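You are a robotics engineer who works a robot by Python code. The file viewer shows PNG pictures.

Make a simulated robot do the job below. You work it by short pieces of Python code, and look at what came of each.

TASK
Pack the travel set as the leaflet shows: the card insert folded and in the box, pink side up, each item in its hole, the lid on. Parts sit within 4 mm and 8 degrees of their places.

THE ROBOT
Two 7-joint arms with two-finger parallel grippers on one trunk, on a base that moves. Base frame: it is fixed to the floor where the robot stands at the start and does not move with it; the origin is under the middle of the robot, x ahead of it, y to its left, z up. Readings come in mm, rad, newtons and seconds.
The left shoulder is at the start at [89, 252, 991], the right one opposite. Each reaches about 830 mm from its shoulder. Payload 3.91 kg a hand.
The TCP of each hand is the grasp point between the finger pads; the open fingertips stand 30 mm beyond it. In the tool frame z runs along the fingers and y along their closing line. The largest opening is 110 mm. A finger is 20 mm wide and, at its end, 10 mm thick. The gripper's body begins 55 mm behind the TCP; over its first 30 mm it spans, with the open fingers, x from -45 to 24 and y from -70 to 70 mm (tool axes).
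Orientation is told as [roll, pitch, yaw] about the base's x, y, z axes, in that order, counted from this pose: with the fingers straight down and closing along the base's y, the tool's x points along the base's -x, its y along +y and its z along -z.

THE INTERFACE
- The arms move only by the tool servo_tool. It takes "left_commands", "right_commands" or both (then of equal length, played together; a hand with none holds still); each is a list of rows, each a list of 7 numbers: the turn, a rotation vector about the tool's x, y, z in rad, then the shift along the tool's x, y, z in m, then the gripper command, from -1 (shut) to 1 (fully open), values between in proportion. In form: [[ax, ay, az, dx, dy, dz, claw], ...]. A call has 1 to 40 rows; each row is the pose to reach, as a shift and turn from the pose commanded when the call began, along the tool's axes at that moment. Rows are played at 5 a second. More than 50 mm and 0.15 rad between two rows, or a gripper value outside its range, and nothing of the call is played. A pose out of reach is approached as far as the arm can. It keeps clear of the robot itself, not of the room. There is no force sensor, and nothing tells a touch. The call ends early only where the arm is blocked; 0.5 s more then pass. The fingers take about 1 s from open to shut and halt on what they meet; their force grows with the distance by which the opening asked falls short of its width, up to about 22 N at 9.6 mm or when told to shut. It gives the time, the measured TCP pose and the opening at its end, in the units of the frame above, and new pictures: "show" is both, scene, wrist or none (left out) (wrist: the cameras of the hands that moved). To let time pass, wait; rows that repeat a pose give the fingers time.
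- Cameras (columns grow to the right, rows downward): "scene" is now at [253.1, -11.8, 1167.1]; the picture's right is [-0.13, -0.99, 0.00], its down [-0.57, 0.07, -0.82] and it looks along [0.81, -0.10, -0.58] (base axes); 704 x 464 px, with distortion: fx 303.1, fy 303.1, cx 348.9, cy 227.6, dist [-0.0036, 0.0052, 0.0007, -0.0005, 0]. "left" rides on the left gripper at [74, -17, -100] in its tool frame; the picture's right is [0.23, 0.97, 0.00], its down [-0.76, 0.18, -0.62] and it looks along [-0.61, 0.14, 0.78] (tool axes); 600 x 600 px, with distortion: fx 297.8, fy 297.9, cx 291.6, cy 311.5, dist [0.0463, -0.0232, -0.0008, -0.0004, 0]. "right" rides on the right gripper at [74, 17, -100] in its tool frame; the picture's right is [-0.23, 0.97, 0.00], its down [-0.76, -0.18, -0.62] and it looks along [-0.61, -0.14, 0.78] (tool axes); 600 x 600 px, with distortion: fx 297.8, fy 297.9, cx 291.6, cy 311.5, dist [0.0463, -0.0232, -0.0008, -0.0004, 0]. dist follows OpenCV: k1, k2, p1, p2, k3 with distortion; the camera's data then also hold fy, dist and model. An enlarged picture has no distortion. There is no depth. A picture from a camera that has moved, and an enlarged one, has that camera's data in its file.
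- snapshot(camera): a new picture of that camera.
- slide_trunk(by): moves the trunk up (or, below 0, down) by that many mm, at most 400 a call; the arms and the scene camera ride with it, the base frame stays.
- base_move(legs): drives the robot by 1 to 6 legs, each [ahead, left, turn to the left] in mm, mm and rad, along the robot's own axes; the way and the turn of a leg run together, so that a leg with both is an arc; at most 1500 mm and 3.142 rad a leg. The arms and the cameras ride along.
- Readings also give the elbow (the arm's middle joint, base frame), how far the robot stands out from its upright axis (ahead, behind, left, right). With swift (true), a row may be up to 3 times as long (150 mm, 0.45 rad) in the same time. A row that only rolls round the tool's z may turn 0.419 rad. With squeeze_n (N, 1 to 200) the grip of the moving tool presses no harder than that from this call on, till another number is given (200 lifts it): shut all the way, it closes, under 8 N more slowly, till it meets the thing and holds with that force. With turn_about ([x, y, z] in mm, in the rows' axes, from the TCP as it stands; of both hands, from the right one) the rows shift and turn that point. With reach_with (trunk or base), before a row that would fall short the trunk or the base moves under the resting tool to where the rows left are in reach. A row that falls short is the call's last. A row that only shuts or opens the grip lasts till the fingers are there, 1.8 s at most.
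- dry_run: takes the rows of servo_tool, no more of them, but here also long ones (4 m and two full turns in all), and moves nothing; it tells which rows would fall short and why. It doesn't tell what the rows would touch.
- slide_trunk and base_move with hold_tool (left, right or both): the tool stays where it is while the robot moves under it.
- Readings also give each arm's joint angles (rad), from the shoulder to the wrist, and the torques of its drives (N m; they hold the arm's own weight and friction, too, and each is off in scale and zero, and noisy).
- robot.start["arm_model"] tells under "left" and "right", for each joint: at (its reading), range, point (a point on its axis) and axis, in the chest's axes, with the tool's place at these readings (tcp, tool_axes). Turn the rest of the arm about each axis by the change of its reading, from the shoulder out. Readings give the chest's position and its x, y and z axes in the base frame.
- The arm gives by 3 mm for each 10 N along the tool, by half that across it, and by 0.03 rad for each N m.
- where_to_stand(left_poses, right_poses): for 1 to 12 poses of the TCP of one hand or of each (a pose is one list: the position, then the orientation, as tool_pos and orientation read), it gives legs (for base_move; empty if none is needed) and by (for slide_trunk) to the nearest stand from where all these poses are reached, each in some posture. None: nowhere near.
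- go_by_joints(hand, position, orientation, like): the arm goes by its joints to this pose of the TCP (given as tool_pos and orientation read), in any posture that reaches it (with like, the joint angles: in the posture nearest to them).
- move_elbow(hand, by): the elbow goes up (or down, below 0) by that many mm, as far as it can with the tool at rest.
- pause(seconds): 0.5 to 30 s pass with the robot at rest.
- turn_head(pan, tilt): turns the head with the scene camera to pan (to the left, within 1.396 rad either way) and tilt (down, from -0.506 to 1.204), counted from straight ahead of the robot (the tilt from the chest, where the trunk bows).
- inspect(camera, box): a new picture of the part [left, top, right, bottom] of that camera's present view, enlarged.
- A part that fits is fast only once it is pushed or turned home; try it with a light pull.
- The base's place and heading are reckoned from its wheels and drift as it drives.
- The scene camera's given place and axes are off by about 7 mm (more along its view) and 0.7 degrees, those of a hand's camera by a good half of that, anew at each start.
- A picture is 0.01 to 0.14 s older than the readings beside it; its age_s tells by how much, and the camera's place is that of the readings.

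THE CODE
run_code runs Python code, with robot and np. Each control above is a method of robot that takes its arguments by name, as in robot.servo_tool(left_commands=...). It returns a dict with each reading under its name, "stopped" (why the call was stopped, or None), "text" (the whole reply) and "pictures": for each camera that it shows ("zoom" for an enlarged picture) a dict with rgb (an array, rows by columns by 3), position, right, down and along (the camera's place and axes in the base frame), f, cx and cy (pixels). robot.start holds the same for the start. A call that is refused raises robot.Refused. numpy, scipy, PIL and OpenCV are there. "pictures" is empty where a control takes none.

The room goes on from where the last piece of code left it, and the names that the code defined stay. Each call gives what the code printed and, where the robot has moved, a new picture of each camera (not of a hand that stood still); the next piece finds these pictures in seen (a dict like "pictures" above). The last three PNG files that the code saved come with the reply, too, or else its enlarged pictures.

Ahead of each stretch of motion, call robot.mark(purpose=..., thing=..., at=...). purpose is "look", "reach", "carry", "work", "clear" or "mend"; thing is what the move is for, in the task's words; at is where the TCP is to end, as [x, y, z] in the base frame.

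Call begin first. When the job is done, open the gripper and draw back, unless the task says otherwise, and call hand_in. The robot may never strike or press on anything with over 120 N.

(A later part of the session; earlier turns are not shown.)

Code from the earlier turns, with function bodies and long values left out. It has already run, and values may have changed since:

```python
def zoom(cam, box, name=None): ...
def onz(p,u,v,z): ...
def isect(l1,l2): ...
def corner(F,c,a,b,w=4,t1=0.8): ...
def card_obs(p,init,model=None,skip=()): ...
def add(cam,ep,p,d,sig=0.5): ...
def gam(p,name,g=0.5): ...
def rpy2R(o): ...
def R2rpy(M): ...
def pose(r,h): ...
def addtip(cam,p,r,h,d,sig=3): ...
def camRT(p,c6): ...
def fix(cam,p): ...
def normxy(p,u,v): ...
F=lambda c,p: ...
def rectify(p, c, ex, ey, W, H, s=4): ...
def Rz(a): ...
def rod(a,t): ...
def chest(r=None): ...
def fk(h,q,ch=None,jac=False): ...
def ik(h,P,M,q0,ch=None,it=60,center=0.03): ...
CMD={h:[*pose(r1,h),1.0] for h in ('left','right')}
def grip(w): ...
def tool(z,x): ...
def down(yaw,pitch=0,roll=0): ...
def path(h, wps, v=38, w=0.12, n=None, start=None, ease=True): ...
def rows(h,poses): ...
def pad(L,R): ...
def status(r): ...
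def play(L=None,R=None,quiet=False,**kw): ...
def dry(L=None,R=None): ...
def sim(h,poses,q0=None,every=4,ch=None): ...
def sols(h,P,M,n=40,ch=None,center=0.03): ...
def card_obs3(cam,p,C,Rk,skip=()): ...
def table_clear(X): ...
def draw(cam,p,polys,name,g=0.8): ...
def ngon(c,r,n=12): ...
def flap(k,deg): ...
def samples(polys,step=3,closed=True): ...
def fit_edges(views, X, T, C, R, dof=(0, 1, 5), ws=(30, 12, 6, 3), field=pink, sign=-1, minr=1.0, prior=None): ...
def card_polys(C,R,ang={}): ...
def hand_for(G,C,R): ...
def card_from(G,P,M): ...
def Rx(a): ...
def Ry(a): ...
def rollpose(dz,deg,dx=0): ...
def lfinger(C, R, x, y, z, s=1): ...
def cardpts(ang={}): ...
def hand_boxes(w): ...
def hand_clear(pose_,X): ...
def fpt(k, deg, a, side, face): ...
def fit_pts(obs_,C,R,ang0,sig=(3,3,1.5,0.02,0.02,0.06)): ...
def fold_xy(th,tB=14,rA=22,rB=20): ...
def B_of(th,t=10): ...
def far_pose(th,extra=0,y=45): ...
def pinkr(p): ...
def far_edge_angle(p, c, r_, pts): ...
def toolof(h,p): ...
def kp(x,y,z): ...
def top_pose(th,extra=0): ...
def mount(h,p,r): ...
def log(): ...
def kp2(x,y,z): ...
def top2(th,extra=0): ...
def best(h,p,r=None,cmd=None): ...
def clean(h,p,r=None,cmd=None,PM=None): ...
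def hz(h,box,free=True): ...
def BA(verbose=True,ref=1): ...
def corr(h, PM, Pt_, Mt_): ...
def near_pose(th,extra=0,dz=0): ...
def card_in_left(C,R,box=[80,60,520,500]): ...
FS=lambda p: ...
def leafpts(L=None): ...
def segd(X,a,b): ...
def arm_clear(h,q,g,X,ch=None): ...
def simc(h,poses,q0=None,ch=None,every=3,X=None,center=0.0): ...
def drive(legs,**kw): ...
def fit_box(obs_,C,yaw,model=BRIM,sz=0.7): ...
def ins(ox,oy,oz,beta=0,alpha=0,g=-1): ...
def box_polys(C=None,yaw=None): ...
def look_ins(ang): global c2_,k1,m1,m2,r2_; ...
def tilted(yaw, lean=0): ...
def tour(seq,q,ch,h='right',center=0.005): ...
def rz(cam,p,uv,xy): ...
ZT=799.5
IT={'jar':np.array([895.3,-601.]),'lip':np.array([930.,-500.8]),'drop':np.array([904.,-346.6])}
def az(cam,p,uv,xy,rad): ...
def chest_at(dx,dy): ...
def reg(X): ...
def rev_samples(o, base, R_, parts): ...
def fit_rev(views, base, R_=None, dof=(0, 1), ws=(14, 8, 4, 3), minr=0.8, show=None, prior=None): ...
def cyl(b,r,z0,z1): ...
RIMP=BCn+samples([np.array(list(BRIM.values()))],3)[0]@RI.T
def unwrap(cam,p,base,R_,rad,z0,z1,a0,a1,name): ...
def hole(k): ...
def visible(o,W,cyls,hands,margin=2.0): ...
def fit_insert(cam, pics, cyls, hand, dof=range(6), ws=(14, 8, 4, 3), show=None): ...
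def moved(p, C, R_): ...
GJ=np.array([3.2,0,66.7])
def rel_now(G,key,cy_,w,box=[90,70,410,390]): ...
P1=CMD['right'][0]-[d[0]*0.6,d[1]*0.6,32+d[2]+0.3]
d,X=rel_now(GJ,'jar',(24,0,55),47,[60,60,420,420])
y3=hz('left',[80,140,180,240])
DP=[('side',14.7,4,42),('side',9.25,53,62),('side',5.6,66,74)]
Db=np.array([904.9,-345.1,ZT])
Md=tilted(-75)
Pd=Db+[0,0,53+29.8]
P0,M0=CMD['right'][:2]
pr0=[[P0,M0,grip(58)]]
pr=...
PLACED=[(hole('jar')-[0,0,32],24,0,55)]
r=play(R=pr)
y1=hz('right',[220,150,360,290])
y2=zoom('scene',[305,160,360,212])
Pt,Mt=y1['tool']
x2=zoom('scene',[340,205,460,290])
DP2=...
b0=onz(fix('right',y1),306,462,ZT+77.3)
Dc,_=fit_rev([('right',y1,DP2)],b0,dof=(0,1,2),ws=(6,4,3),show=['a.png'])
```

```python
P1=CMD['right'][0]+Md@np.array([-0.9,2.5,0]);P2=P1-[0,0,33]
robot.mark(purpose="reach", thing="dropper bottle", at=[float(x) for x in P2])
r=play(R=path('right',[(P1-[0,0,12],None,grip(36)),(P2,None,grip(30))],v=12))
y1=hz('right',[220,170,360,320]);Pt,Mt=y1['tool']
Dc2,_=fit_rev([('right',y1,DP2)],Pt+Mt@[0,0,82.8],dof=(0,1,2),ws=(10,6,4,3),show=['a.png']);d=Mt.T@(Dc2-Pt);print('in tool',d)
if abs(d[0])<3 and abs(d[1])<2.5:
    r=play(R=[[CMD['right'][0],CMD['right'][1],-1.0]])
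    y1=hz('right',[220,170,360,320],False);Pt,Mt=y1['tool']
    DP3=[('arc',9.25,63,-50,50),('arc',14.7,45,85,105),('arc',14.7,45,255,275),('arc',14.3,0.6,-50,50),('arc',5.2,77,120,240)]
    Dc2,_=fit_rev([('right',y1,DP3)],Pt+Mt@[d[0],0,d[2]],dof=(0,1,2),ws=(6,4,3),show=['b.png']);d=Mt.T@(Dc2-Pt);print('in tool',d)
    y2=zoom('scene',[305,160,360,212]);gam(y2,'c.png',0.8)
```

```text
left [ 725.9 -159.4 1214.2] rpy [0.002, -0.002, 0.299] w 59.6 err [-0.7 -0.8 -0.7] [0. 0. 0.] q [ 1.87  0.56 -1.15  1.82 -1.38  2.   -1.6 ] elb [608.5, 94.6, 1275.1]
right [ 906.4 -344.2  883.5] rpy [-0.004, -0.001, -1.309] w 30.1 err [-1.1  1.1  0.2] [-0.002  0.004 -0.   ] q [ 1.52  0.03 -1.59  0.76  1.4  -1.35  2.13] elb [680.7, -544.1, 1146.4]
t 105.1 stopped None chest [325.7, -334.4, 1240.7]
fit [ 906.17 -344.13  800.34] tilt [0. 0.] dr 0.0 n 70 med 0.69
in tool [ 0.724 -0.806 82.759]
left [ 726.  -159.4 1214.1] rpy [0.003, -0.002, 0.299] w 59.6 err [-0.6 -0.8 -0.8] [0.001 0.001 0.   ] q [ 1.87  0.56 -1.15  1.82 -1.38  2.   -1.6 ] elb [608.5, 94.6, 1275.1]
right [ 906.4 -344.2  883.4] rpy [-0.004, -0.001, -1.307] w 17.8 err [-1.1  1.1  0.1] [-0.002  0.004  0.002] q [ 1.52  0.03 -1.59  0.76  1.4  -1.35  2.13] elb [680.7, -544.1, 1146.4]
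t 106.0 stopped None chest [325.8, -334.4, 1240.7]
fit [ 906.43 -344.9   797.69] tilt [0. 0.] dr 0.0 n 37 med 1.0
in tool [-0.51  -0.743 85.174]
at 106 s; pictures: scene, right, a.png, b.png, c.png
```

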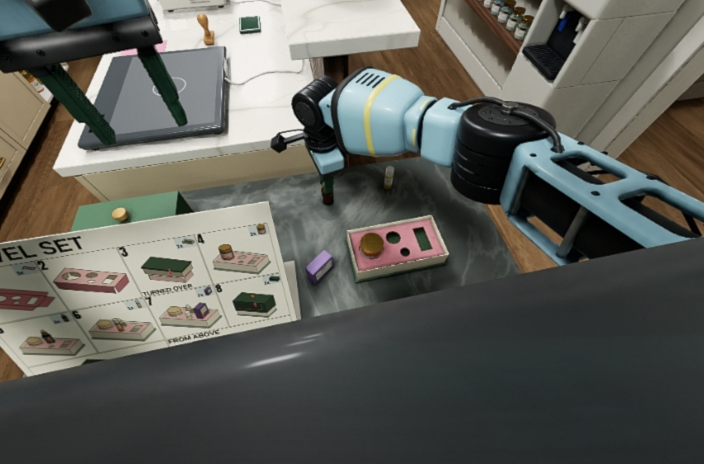

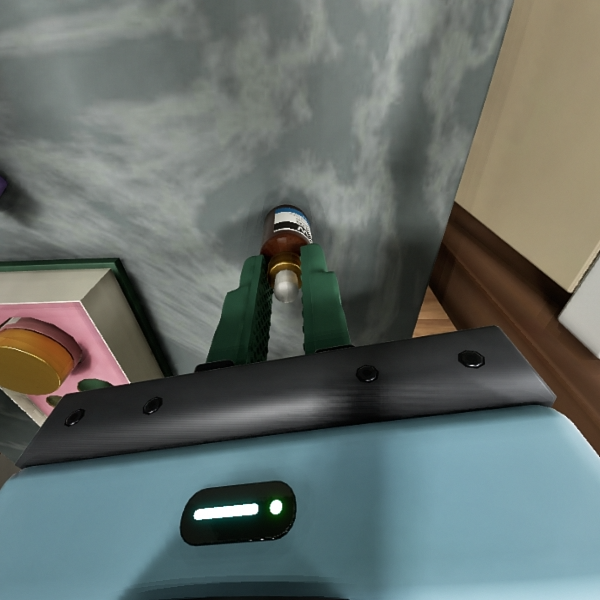

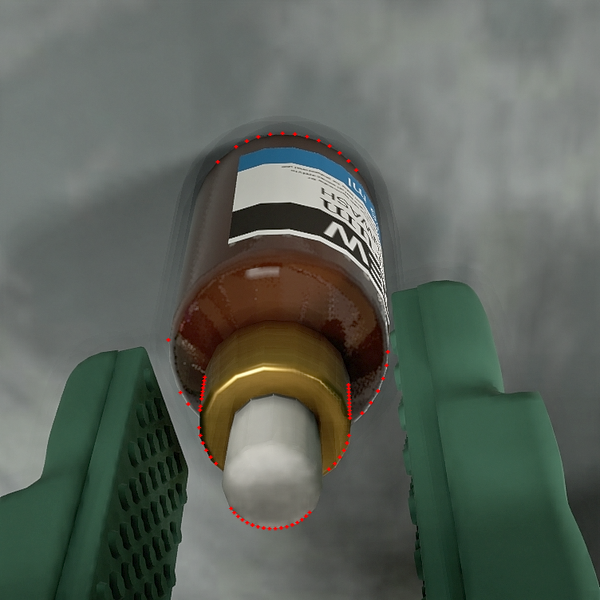

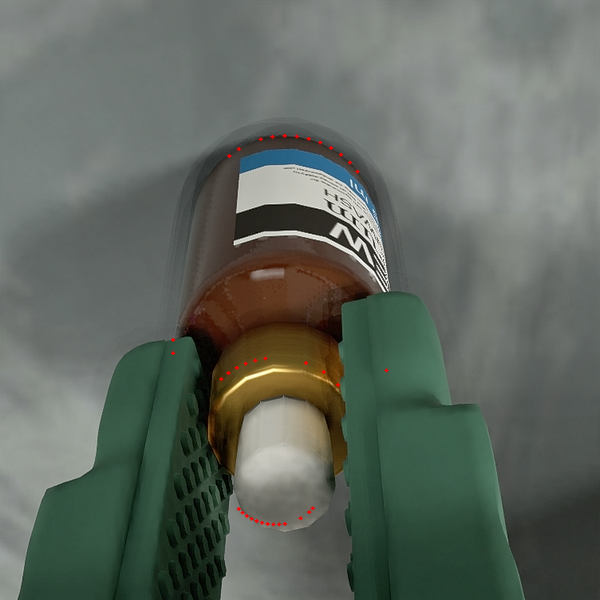

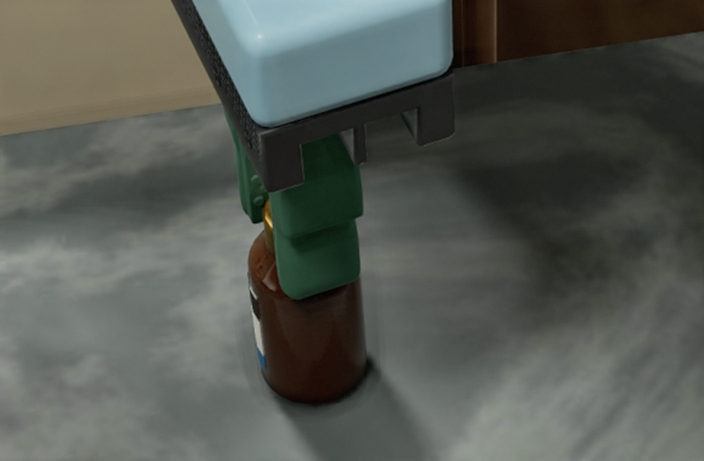

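```python
GD=np.array([0.6,-0.1,82.8]);Md2=tilted(79)
Ph=hole('drop')+[0,0,7]-Md2@GD
P0=CMD['right'][0]
pr=path('right',[(P0+[-3,-3,30],tilted(-66),-1),(P0+[-30,-40,62],tilted(-25),None),(Ph+[40,10,24],tilted(40),None),(Ph+[2,0,14],tilted(72),None),(Ph,Md2,None)],v=30,w=0.14)
simc('right',pr,every=6);dry(R=pr)
OB=np.vstack([RIMP,cyl(*PLACED[0])])
print([round(min(np.linalg.norm(OB-x,axis=1).min() for x in cyl(a[0]+a[1]@GD,14.7,0,45)[::3])) for a in pr],[round(hand_clear(a,OB)) for a in pr[-5:]])
robot.mark(purpose="carry", thing="dropper bottle", at=[float(x) for x in Ph-[0,0,39]])
r=play(R=pr)
x1=hz('right',[220,150,360,320]);gam(x1,'a.png',0.75)
x2=zoom('scene',[365,200,425,260]);gam(x2,'b.png',0.8)
d,X=rel_now(GD,'drop',(14.7,0,78),18)
```

```text
right 0 [ 907. -346.  891.] [ 1.54  0.05 -1.59  0.79  1.4  -1.36  2.11] e 0.0 elb [ 683. -547. 1149.] clear [132. 136.]
right 6 [ 881. -381.  944.] [ 1.62  0.27 -1.6   1.18  1.44 -1.44  1.5 ] e 0.0 elb [ 690. -620. 1178.] clear [152. 107.]
right 12 [ 828. -442.  952.] [ 1.65  0.52 -1.64  1.57  1.44 -1.43  0.83] e 0.0 elb [ 672. -704. 1189.] clear [162. 142.]
right 18 [ 767. -472.  948.] [ 1.66  0.68 -1.69  1.86  1.41 -1.4   0.16] e 0.0 elb [ 649. -751. 1195.] clear [165. 144.]
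right 21 [ 759. -473.  929.] [ 1.64  0.68 -1.73  1.87  1.37 -1.36 -0.09] e 0.0 elb [ 648. -752. 1188.] clear [161. 157.]
dry: every row is in reach
[116, 113, 108, 102, 96, 89, 82, 75, 67, 58, 49, 41, 33, 27, 25, 25, 25, 23, 20, 18, 17, 17] [64, 59, 54, 45, 41]
left [ 726.  -159.4 1214.3] rpy [0.003, -0.002, 0.299] w 59.6 err [-0.6 -0.8 -0.6] [0.001 0.001 0.   ] q [ 1.87  0.56 -1.15  1.83 -1.38  2.   -1.6 ] elb [610.8, 94.3, 1270.0]
right [ 758.3 -473.4  927.6] rpy [0.001, -0.002, 1.378] w 17.7 err [-0.7 -0.7 -1.8] [ 0.002  0.001 -0.001] q [ 1.66  0.69 -1.75  1.88  1.38 -1.35 -0.08] elb [647.3, -751.2, 1189.0]
t 110.8 stopped None chest [326.0, -334.4, 1240.4]
right insert shift [-0.25 -1.24 -0.28] [0.001 0.    0.   ] n 103 med 0.16
item - hole [-0.688  0.437  6.104]
at 111 s; pictures: scene, right, a.png, b.png
```

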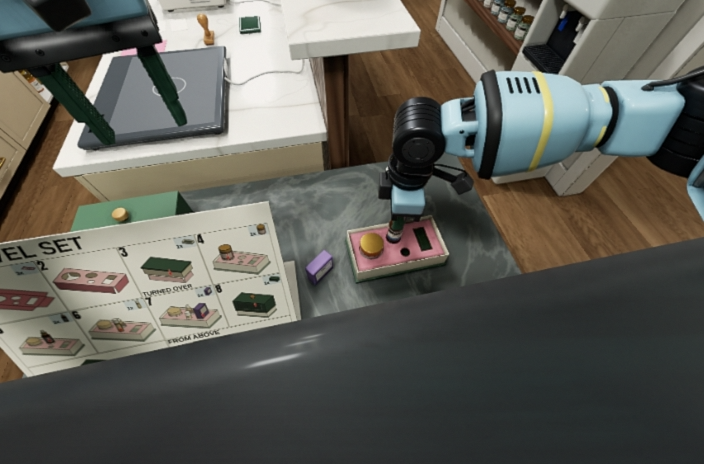

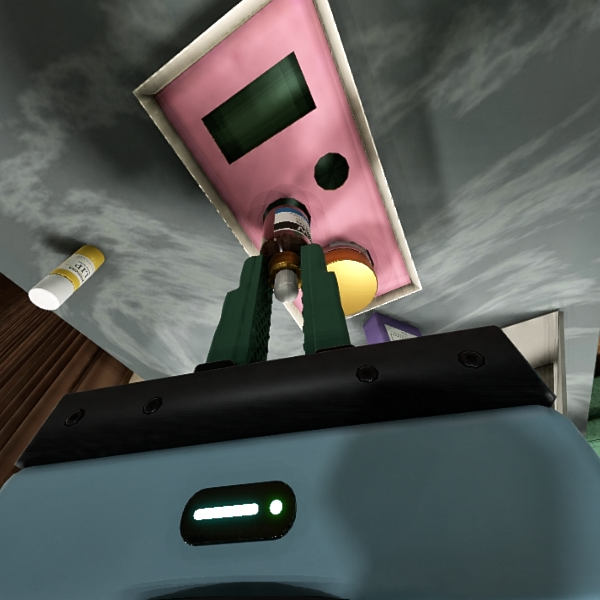

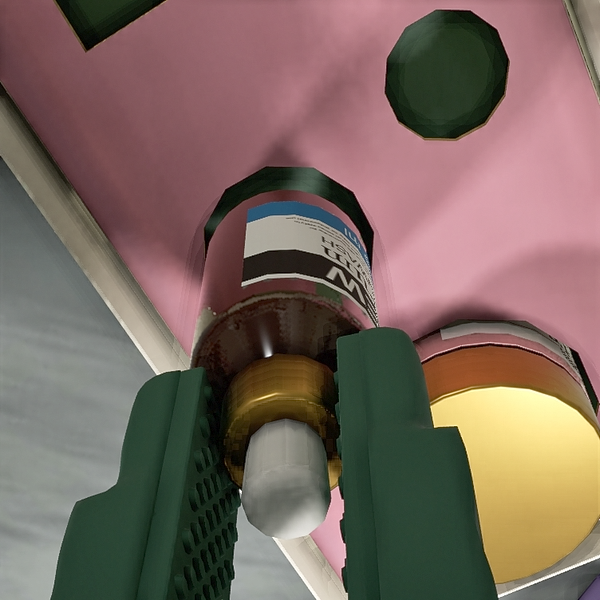

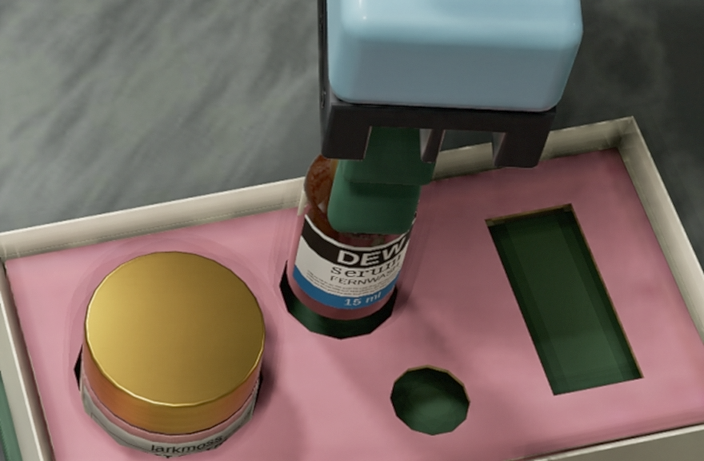

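```python
def two_view(key,G,cy_,w,parts_r,parts_s,boxr,boxs,dof=(0,1,2),wide=[90,70,410,390]):
    x3=hz('right',wide);x1=clean('right',zoom('right',boxr),PM=x3['tool']);x4=zoom('scene',[340,205,460,290]);x2=zoom('scene',boxs)
    Pt,Mt=x3['tool'];cy=[(Pt+Mt@G,*cy_)]+PLACED
    Cr,Rr=fit_insert('right',[x3,x1],cy,(Pt,Mt,w,False));Cs_,Rs_=fit_insert('scene',[x4,x2],cy,(Pt,Mt,w,True))
    X1,X2=moved(x1,Cr,Rr),moved(x2,Cs_,Rs_);b=X1['tool'][0]+X1['tool'][1]@G;print('expected',b-hole(key))
    bf,Rf=fit_rev([('right',X1,parts_r),('scene',X2,parts_s)],b,dof=dof,ws=(8,5,3),show=['a.png','b.png'])
    print('item - hole',bf-hole(key),'in tool',X1['tool'][1].T@(bf-X1['tool'][0]));return bf,Rf,X1,X2
BP=[('arc',14.4,0.6,-75,75),('side',14.7,2,8)]
bf,Rf,X1,X2=two_view('drop',GD,(14.7,0,78),18,BP,BP,[235,170,345,280],[370,205,420,255],wide=[120,30,420,330])
unwrap('scene',X2,bf,np.eye(3),14.7,0,46,100,240,'c.png')
```

```text
right insert shift [-0.28 -1.08 -0.31] [ 0.001  0.001 -0.   ] n 140 med 0.14
scene insert shift [-1.06  0.65  1.46] [ 0.    -0.001 -0.002] n 203 med 0.25
expected [-0.666  0.282  6.141]
fit [ 759.12 -472.8   845.41] tilt [0. 0.] dr 0.0 n 72 med 0.89
item - hole [0.182 0.506 5.806] in tool [ 0.218 -0.889 83.136]
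at 111 s; pictures: a.png, b.png, c.png
```

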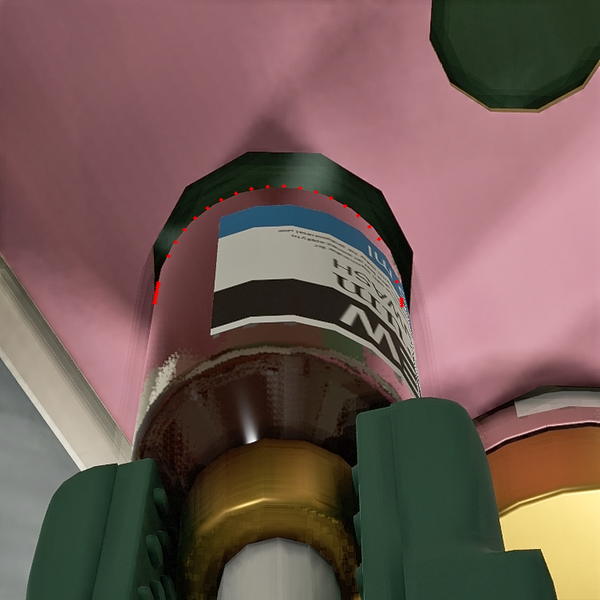

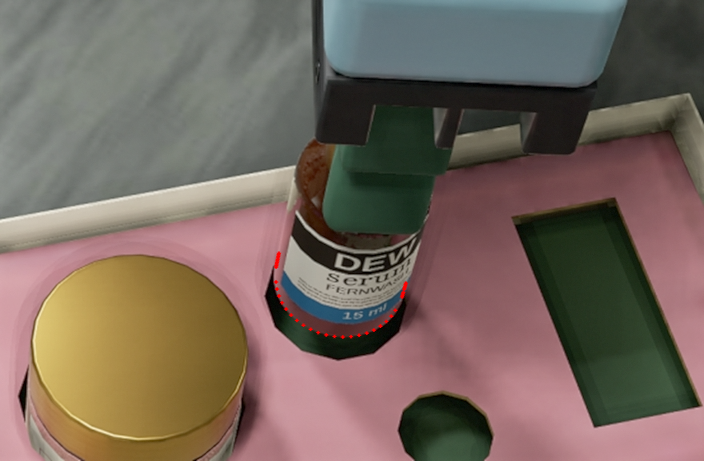

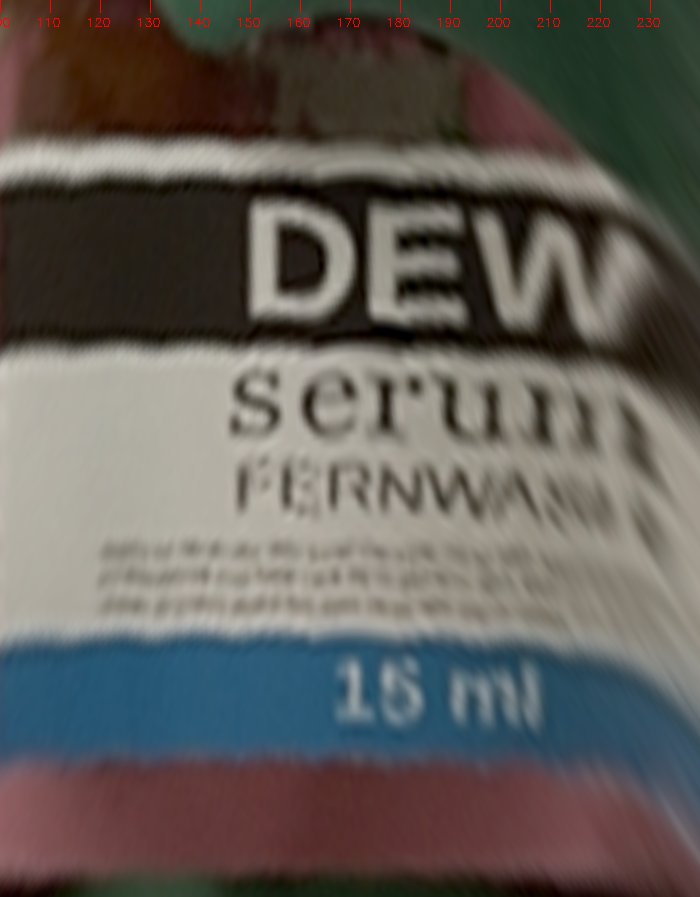

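```python
GD=np.array([0.35,-0.5,83.0])
d=X1['tool'][0]+X1['tool'][1]@GD-hole('drop');print(d)
P1=CMD['right'][0]-[d[0],d[1],0]
r=play(R=path('right',[(P1+[0,0,-3],tilted(77.5),None),(P1+[0,0,-d[2]-5],None,None)],v=4));print(r['right_joint torques'])
d,X=rel_now(GD,'drop',(14.7,0,78),18,[120,30,420,330])
x1=hz('right',[235,170,345,280]);gam(x1,'a.png',0.75)
if d[2]<-3.8 and np.hypot(d[0],d[1])<1.2:
    P1=CMD['right'][0]-[d[0]*0.6,d[1]*0.6,32+d[2]+0.2]
    r=play(R=path('right',[(P1,None,None)],v=8));print(r['right_joint torques'])
    d,X=rel_now(GD,'drop',(14.7,0,78),18,[80,0,440,360])
    x1=hz('right',[235,170,345,280]);gam(x1,'b.png',0.75)
x2=zoom('scene',[365,200,425,260]);gam(x2,'c.png',0.8)
```

```text
[-0.225  0.451  5.941]
left [ 726.  -159.4 1214.1] rpy [0.003, -0.002, 0.299] w 59.6 err [-0.6 -0.8 -0.8] [0.001 0.001 0.   ] q [ 1.87  0.56 -1.15  1.82 -1.38  2.   -1.6 ] elb [610.8, 94.3, 1270.0]
right [ 760.  -471.3  918. ] rpy [-0.001, -0.002, 1.352] w 17.7 err [ 0.8  1.9 -0.5] [ 0.002 -0.001 -0.001] q [ 1.64  0.68 -1.75  1.86  1.36 -1.34 -0.06] elb [650.3, -748.2, 1185.9]
t 112.0 stopped None chest [326.1, -334.4, 1240.4]
[15.32, 1.1, 5.35, 1.18, -0.13, -0.11, -0.15]
right insert shift [ 0.17 -0.99 -0.72] [-0. -0. -0.] n 123 med 0.16
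item - hole [ 0.952  0.979 -3.542]
at 112 s; pictures: scene, right, a.png, c.png
```

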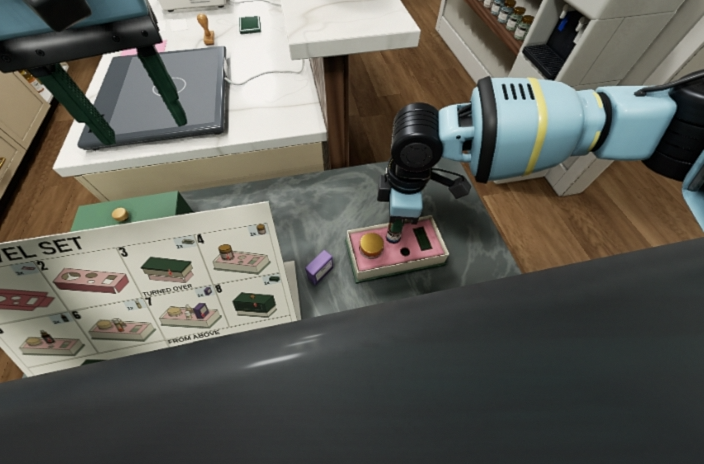

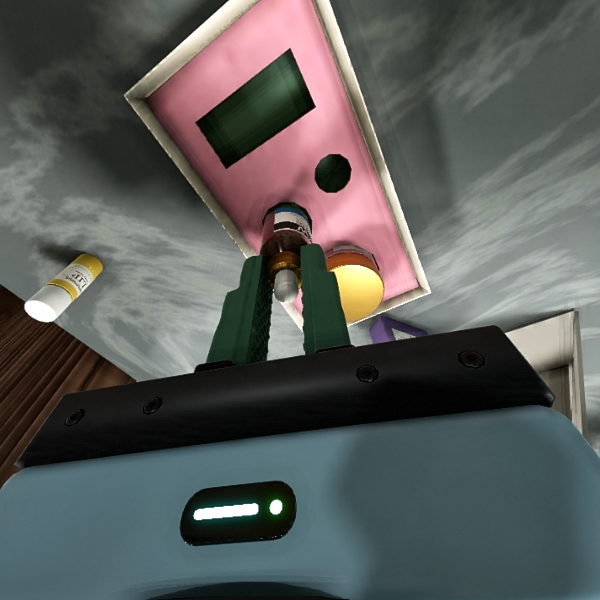

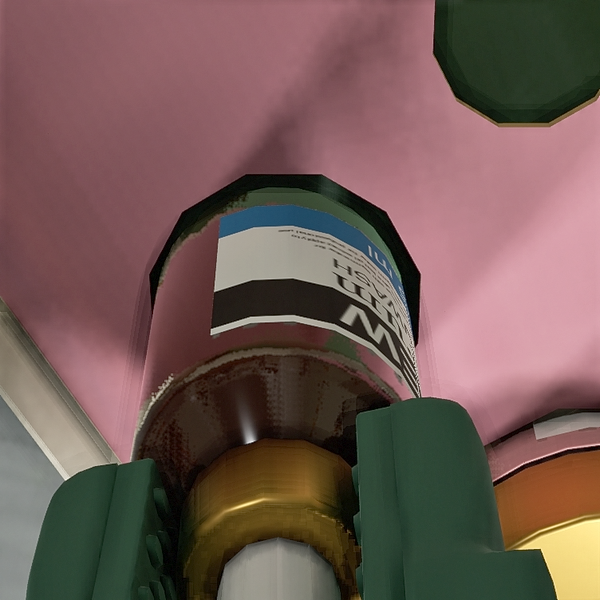

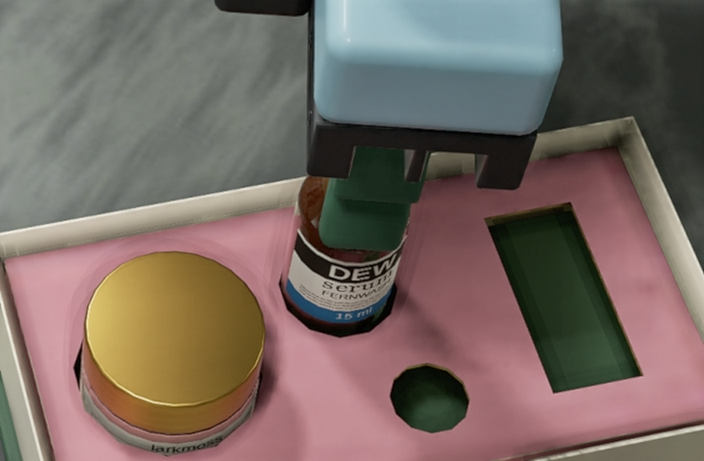

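```python
P1=CMD['right'][0]-[d[0]*0.8,d[1]*0.8,0]
r=play(R=path('right',[(P1-[0,0,5],None,None),(P1-[0,0,32+d[2]-0.2],None,None)],v=8));print(r['right_joint torques'])
d,X=rel_now(GD,'drop',(14.7,0,78),18,[80,0,440,360])
x1=hz('right',[235,170,345,280]);gam(x1,'b.png',0.75)
x2=zoom('scene',[365,200,425,260]);gam(x2,'c.png',0.8)
y2=zoom('scene',[365,155,412,200]);y3=hz('left',[0,100,80,180])
LPp=[('side',9.5,4,62),('arc',9.2,0.6,-60,60),('arc',9.2,65.6,120,240)]
b0=reg(np.r_[IT['lip'],ZT]);b0[2]=ZT
Lb,_=fit_rev([('scene',y2,LPp)],b0,dof=(0,1,6),ws=(14,8,4,3),show=['a.png'])
```

```text
left [ 726.  -159.4 1214.3] rpy [0.003, -0.002, 0.299] w 59.6 err [-0.6 -0.8 -0.6] [0.001 0.001 0.   ] q [ 1.87  0.56 -1.15  1.82 -1.38  2.   -1.6 ] elb [610.8, 94.3, 1270.0]
right [ 757.7 -473.   890.9] rpy [-0.001, -0.002, 1.352] w 17.7 err [-0.7  0.9  0.7] [ 0.002 -0.001 -0.001] q [ 1.58  0.67 -1.77  1.83  1.31 -1.3  -0.07] elb [647.4, -749.1, 1169.5]
t 113.5 stopped None chest [326.0, -334.3, 1240.4]
[14.31, 1.24, 4.9, 1.43, -0.19, -0.02, -0.1]
right insert shift [ 0.4  -0.82  0.28] [ 0.     0.    -0.001] n 122 med 0.17
item - hole [ -0.559  -0.214 -32.276]
fit [ 931.52 -500.05  799.5 ] tilt [0. 0.] dr -0.03 n 27 med 0.27
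at 114 s; pictures: scene, right, b.png, c.png, a.png
```

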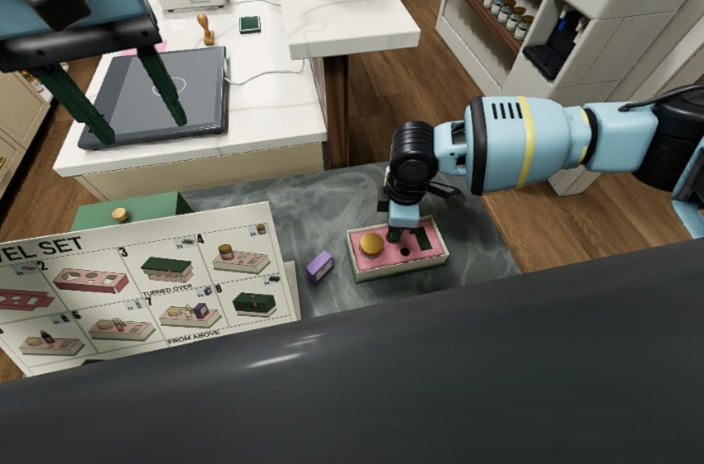

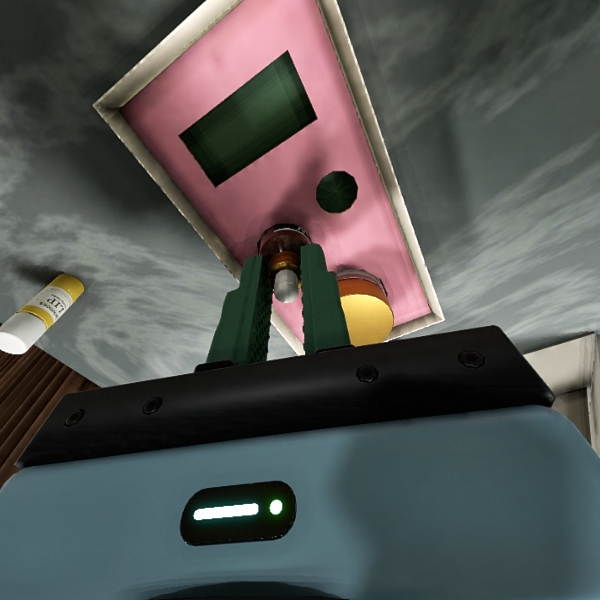

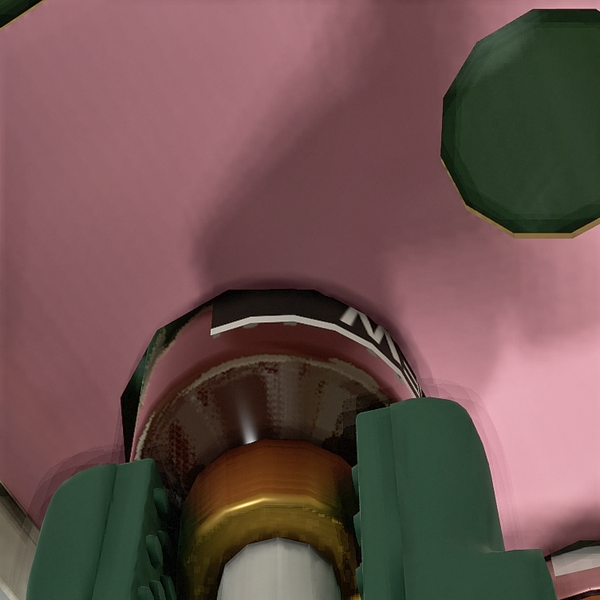

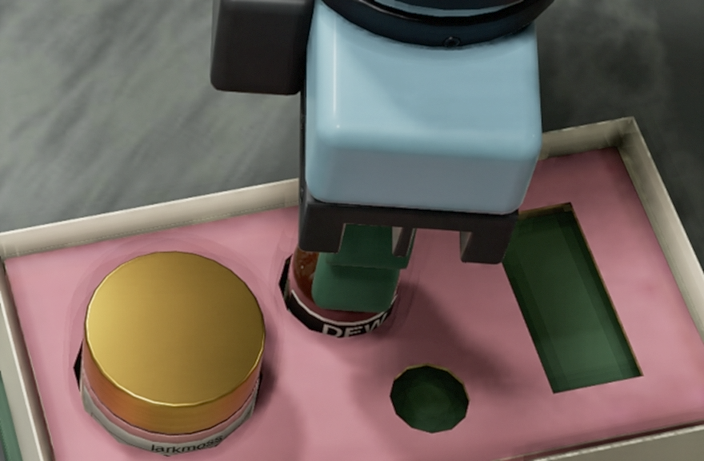

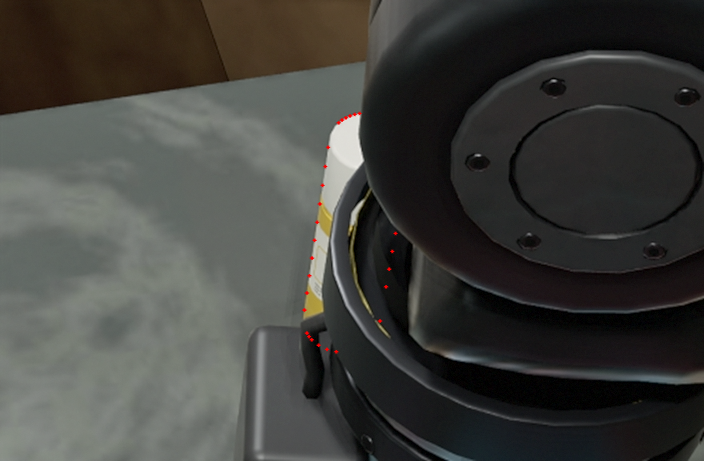

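```python
PLACED.append((hole('drop')-[0,0,32],14.7,0,46));PLACED.append((hole('drop')-[0,0,32],9.3,46,78))
Lb=np.array([931.5,-500.0,ZT]);Mlp=tilted(50);Pp=Lb+[0,0,48+29.8]
P0,M0=CMD['right'][:2]
pr0=[[P0,M0,grip(28)]]
pr=path('right',[(P0+[0,0,34],None,None),(P0+[70,-12,44],tilted(66),grip(34)),(Pp+[-10,2,33],tilted(52),grip(38)),(Pp+[0,0,28],Mlp,grip(38))],v=30,start=pr0[-1])
OB=np.vstack([cyl(*c) for c in PLACED]);print([round(hand_clear(a,OB),1) for a in pr]);dry(R=pr0+pr)
robot.mark(purpose="clear", thing="dropper bottle", at=[float(x) for x in P0+[0,0,34]])
r=play(R=pr0,quiet=True)
robot.mark(purpose="reach", thing="lip balm", at=[float(x) for x in Pp])
r=play(R=pr)
y1=hz('right',[230,170,350,300]);Pt,Mt=y1['tool']
LPp=[('side',9.5,4,62),('arc',9.2,0.6,-55,55),('arc',9.2,65.6,110,250)]
Lc,_=fit_rev([('right',y1,LPp)],Lb,dof=(0,1),ws=(20,12,6,3));Lc,_=fit_rev([('right',y1,LPp)],Lc,dof=(0,1,2),ws=(5,3),show=['a.png'])
print('in tool',Mt.T@(Lc-Pt))
x2=zoom('scene',[340,160,460,290]);gam(x2,'b.png',0.85)
```

```text
[np.float64(4.3), np.float64(6.6), np.float64(13.2), np.float64(17.7), np.float64(38.8), np.float64(61.6), np.float64(85.8), np.float64(106.0), np.float64(113.5), np.float64(116.1)]
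dry: every row is in reach
left [ 725.9 -159.5 1214.2] rpy [0.003, -0.002, 0.299] w 59.6 err [-0.7 -0.9 -0.7] [0.001 0.001 0.   ] q [ 1.87  0.56 -1.15  1.82 -1.38  2.   -1.6 ] elb [609.6, 93.4, 1272.3]
right [ 930.9 -499.3  906.1] rpy [0.007, 0.0, 0.876] w 37.7 err [-0.6  0.7  0.8] [0.004 0.005 0.003] q [ 1.59  0.4  -1.65  0.99  1.51 -1.33 -0.2 ] elb [682.4, -662.4, 1170.3]
t 116.7 stopped None chest [325.6, -334.4, 1240.8]
fit [ 931.38 -501.04  799.5 ] tilt [0. 0.] dr 0.0 n 53 med 0.33
fit [ 931.2  -501.17  799.93] tilt [0. 0.] dr 0.0 n 52 med 0.35
in tool [  0.96   -1.603 105.62 ]
at 117 s; pictures: scene, right, a.png, b.png
```

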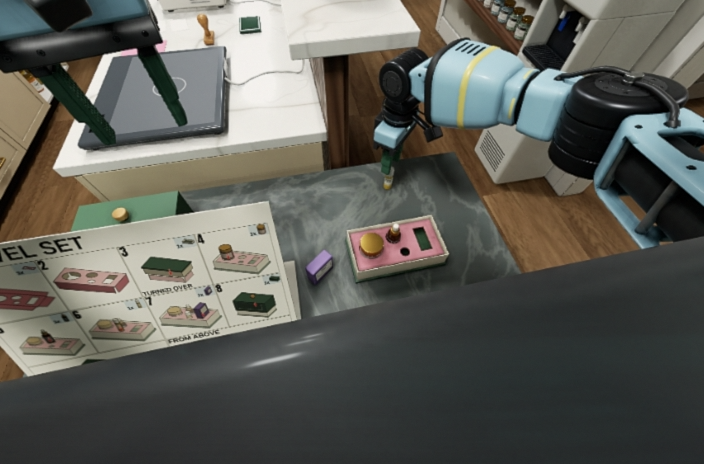

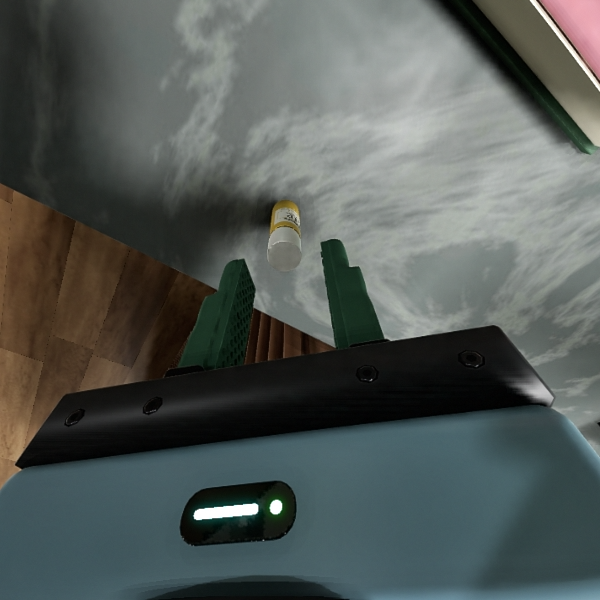

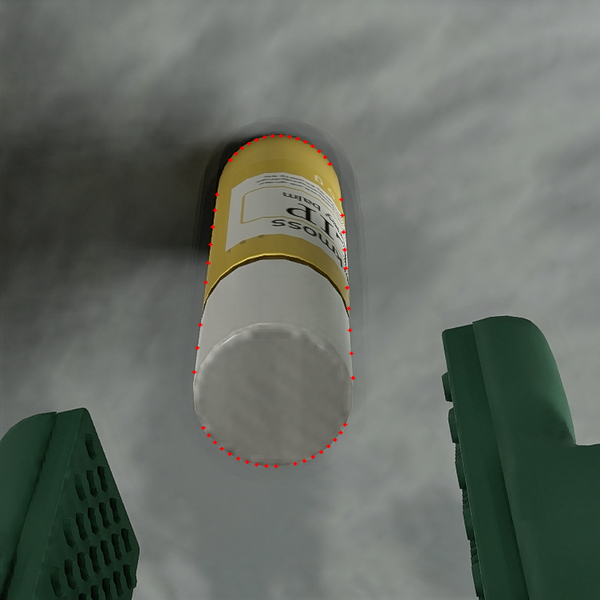

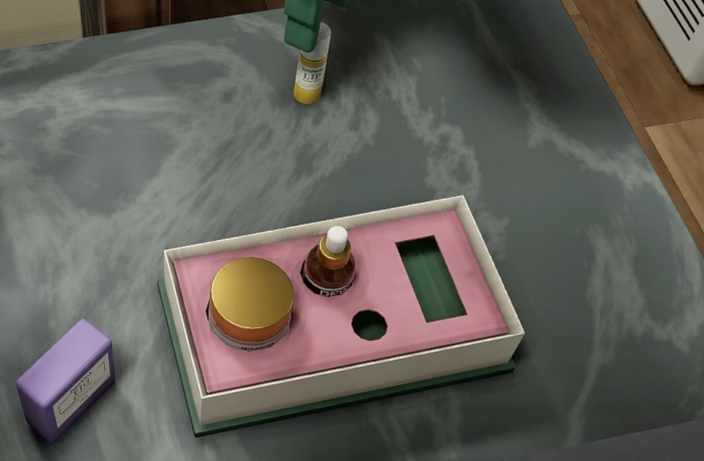

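```python
P1=CMD['right'][0]+Mlp@np.array([0.9,-1.5,0]);P2=P1-[0,0,33.8]
r=play(R=path('right',[(P1-[0,0,12],None,grip(35)),(P2,None,grip(30))],v=12))
y1=hz('right',[230,180,350,320]);Pt,Mt=y1['tool']
Lc2,_=fit_rev([('right',y1,LPp)],Pt+Mt@[0,0,71.8],dof=(0,1),ws=(16,10,6,3));Lc2,_=fit_rev([('right',y1,LPp)],Lc2,dof=(0,1,2),ws=(5,3),show=['a.png']);d=Mt.T@(Lc2-Pt);print('in tool',d)
if abs(d[0])<3 and abs(d[1])<2.2:
    r=play(R=[[CMD['right'][0],CMD['right'][1],-1.0]])
    y1=hz('right',[230,180,350,320],False);Pt,Mt=y1['tool']
    LP2=[('side',9.5,4,30),('arc',9.2,0.6,-55,55),('arc',9.5,45.5,-55,55),('arc',9.2,65.6,130,230)]
    Lc2,_=fit_rev([('right',y1,LP2)],Pt+Mt@[d[0],0,d[2]],dof=(0,1),ws=(6,4,3),show=['b.png']);d=Mt.T@(Lc2-Pt);print('in tool',d)
```

```text
left [ 726.  -159.3 1214.2] rpy [0.003, -0.002, 0.299] w 59.6 err [-0.6 -0.7 -0.7] [0.001 0.001 0.   ] q [ 1.87  0.56 -1.15  1.82 -1.38  2.   -1.6 ] elb [609.6, 93.4, 1272.3]
right [ 931.3 -500.8  872.5] rpy [0.006, -0.002, 0.872] w 30.5 err [-0.8  0.9  1. ] [ 0.005  0.003 -0.001] q [ 1.54  0.37 -1.65  0.92  1.48 -1.28 -0.23] elb [679.3, -654.5, 1150.1]
t 118.0 stopped None chest [325.7, -334.3, 1240.8]
fit [ 931.2  -500.73  800.4 ] tilt [0. 0.] dr 0.0 n 52 med 0.36
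fit [ 931.41 -500.61  800.02] tilt [0. 0.] dr 0.0 n 52 med 0.3
in tool [-0.736  0.682 72.178]
left [ 726.  -159.4 1214.2] rpy [0.003, -0.002, 0.299] w 59.6 err [-0.6 -0.8 -0.7] [0.001 0.001 0.   ] q [ 1.87  0.56 -1.15  1.82 -1.38  2.   -1.6 ] elb [609.6, 93.4, 1272.3]
right [ 931.2 -500.7  872.4] rpy [0.006, -0.002, 0.872] w 17.8 err [-0.9  1.   0.9] [ 0.005  0.003 -0.001] q [ 1.54  0.37 -1.65  0.92  1.48 -1.28 -0.23] elb [679.3, -654.5, 1150.1]
t 118.6 stopped None chest [325.7, -334.4, 1240.8]
fit [ 931.49 -500.9   800.23] tilt [0. 0.] dr 0.0 n 49 med 1.0
in tool [-0.77   0.301 72.179]
at 119 s; pictures: scene, right, a.png, b.png
```

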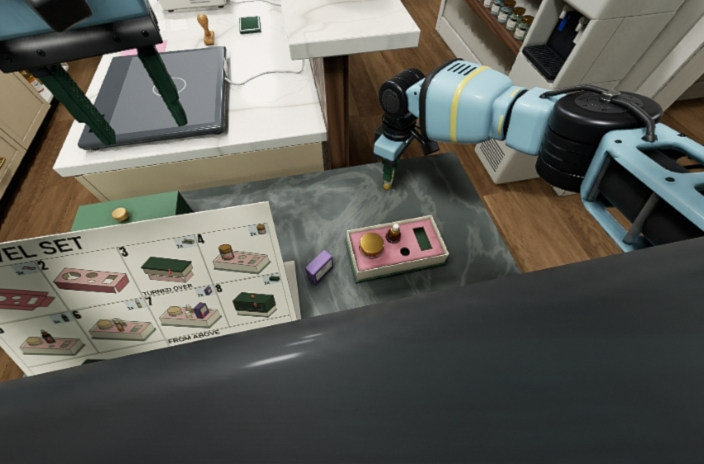

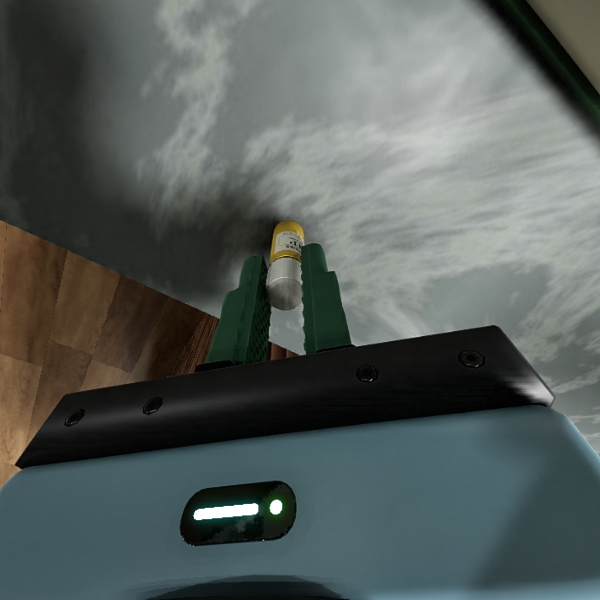

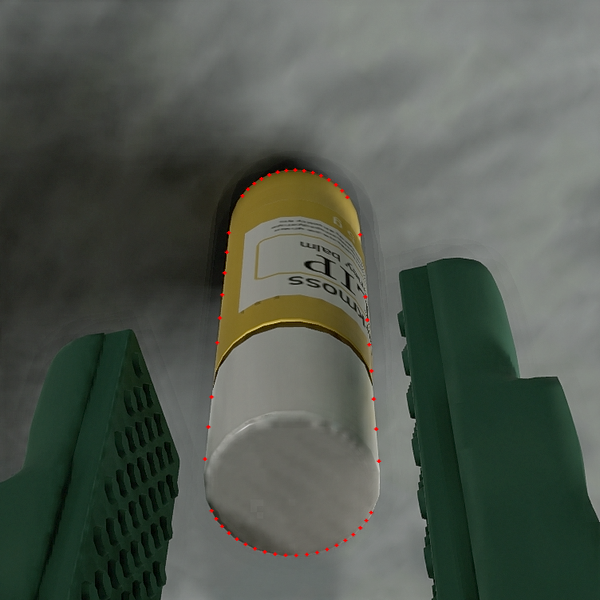

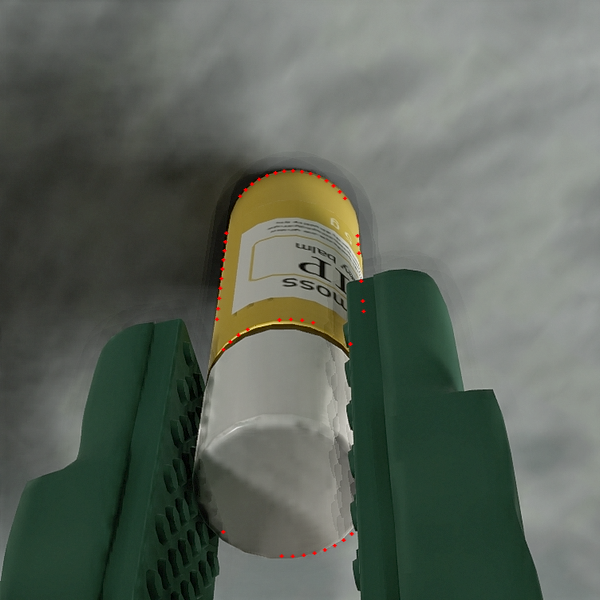

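```python
GP=np.array([-0.75,0.25,72.1]);Mp2=tilted(59.6)
Ph=hole('lip')+[0,0,7]-Mp2@GP
P0=CMD['right'][0]
pr=path('right',[(P0+[-6,-1,32],tilted(51),-1),(P0+[-70,-18,66],tilted(54),None),(Ph+[34,-32,20],tilted(58),None),(Ph+[2,-5,12],Mp2,None),(Ph,Mp2,None)],v=30,w=0.14)
OB=np.vstack([RIMP]+[cyl(*c) for c in PLACED])
print([round(min(np.linalg.norm(OB-x,axis=1).min() for x in cyl(a[0]+a[1]@GP,9.5,0,66)[::3])) for a in pr],[round(hand_clear(a,OB)) for a in pr]);dry(R=pr)
robot.mark(purpose="carry", thing="lip balm", at=[float(x) for x in Ph-[0,0,39]])
r=play(R=pr)
BP=[('arc',9.2,0.6,-75,75),('side',9.5,2,9)]
bf,Rf,X1,X2=two_view('lip',GP,(9.5,0,66),18,BP,BP,[240,180,340,280],[380,222,430,270],wide=[120,30,460,370])
unwrap('scene',X2,bf,np.eye(3),9.5,0,46,90,230,'c.png')
```

```text
[127, 122, 104, 75, 48, 24, 21, 28, 22, 18, 17] [102, 110, 109, 90, 74, 62, 42, 36, 32, 23, 19]
dry: every row is in reach
left [ 725.9 -159.6 1214.3] rpy [0.003, -0.002, 0.299] w 59.6 err [-0.7 -1.  -0.6] [0.001 0.001 0.   ] q [ 1.88  0.56 -1.14  1.83 -1.38  2.   -1.6 ] elb [613.5, 94.5, 1269.8]
right [ 720.1 -489.4  918.7] rpy [0.002, -0.002, 1.039] w 17.8 err [-0.9  1.9  0. ] [ 0.003  0.001 -0.001] q [ 1.62  0.77 -1.76  2.03  1.31 -1.35  0.33] elb [631.1, -775.3, 1183.1]
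t 121.2 stopped None chest [326.7, -333.5, 1239.5]
right insert shift [-0.81 -0.17  1.21] [-0.011  0.01  -0.001] n 151 med 0.38
scene insert shift [ 3.78 -3.94 -7.06] [ 0.022 -0.029  0.008] n 160 med 0.24
expected [-0.431  0.895  5.317]
fit [ 721.07 -489.03  842.91] tilt [0. 0.] dr 0.0 n 66 med 0.67
item - hole [-0.113  1.446  3.305] in tool [-1.354  0.254 74.121]
at 121 s; pictures: scene, right, a.png, b.png, c.png
```

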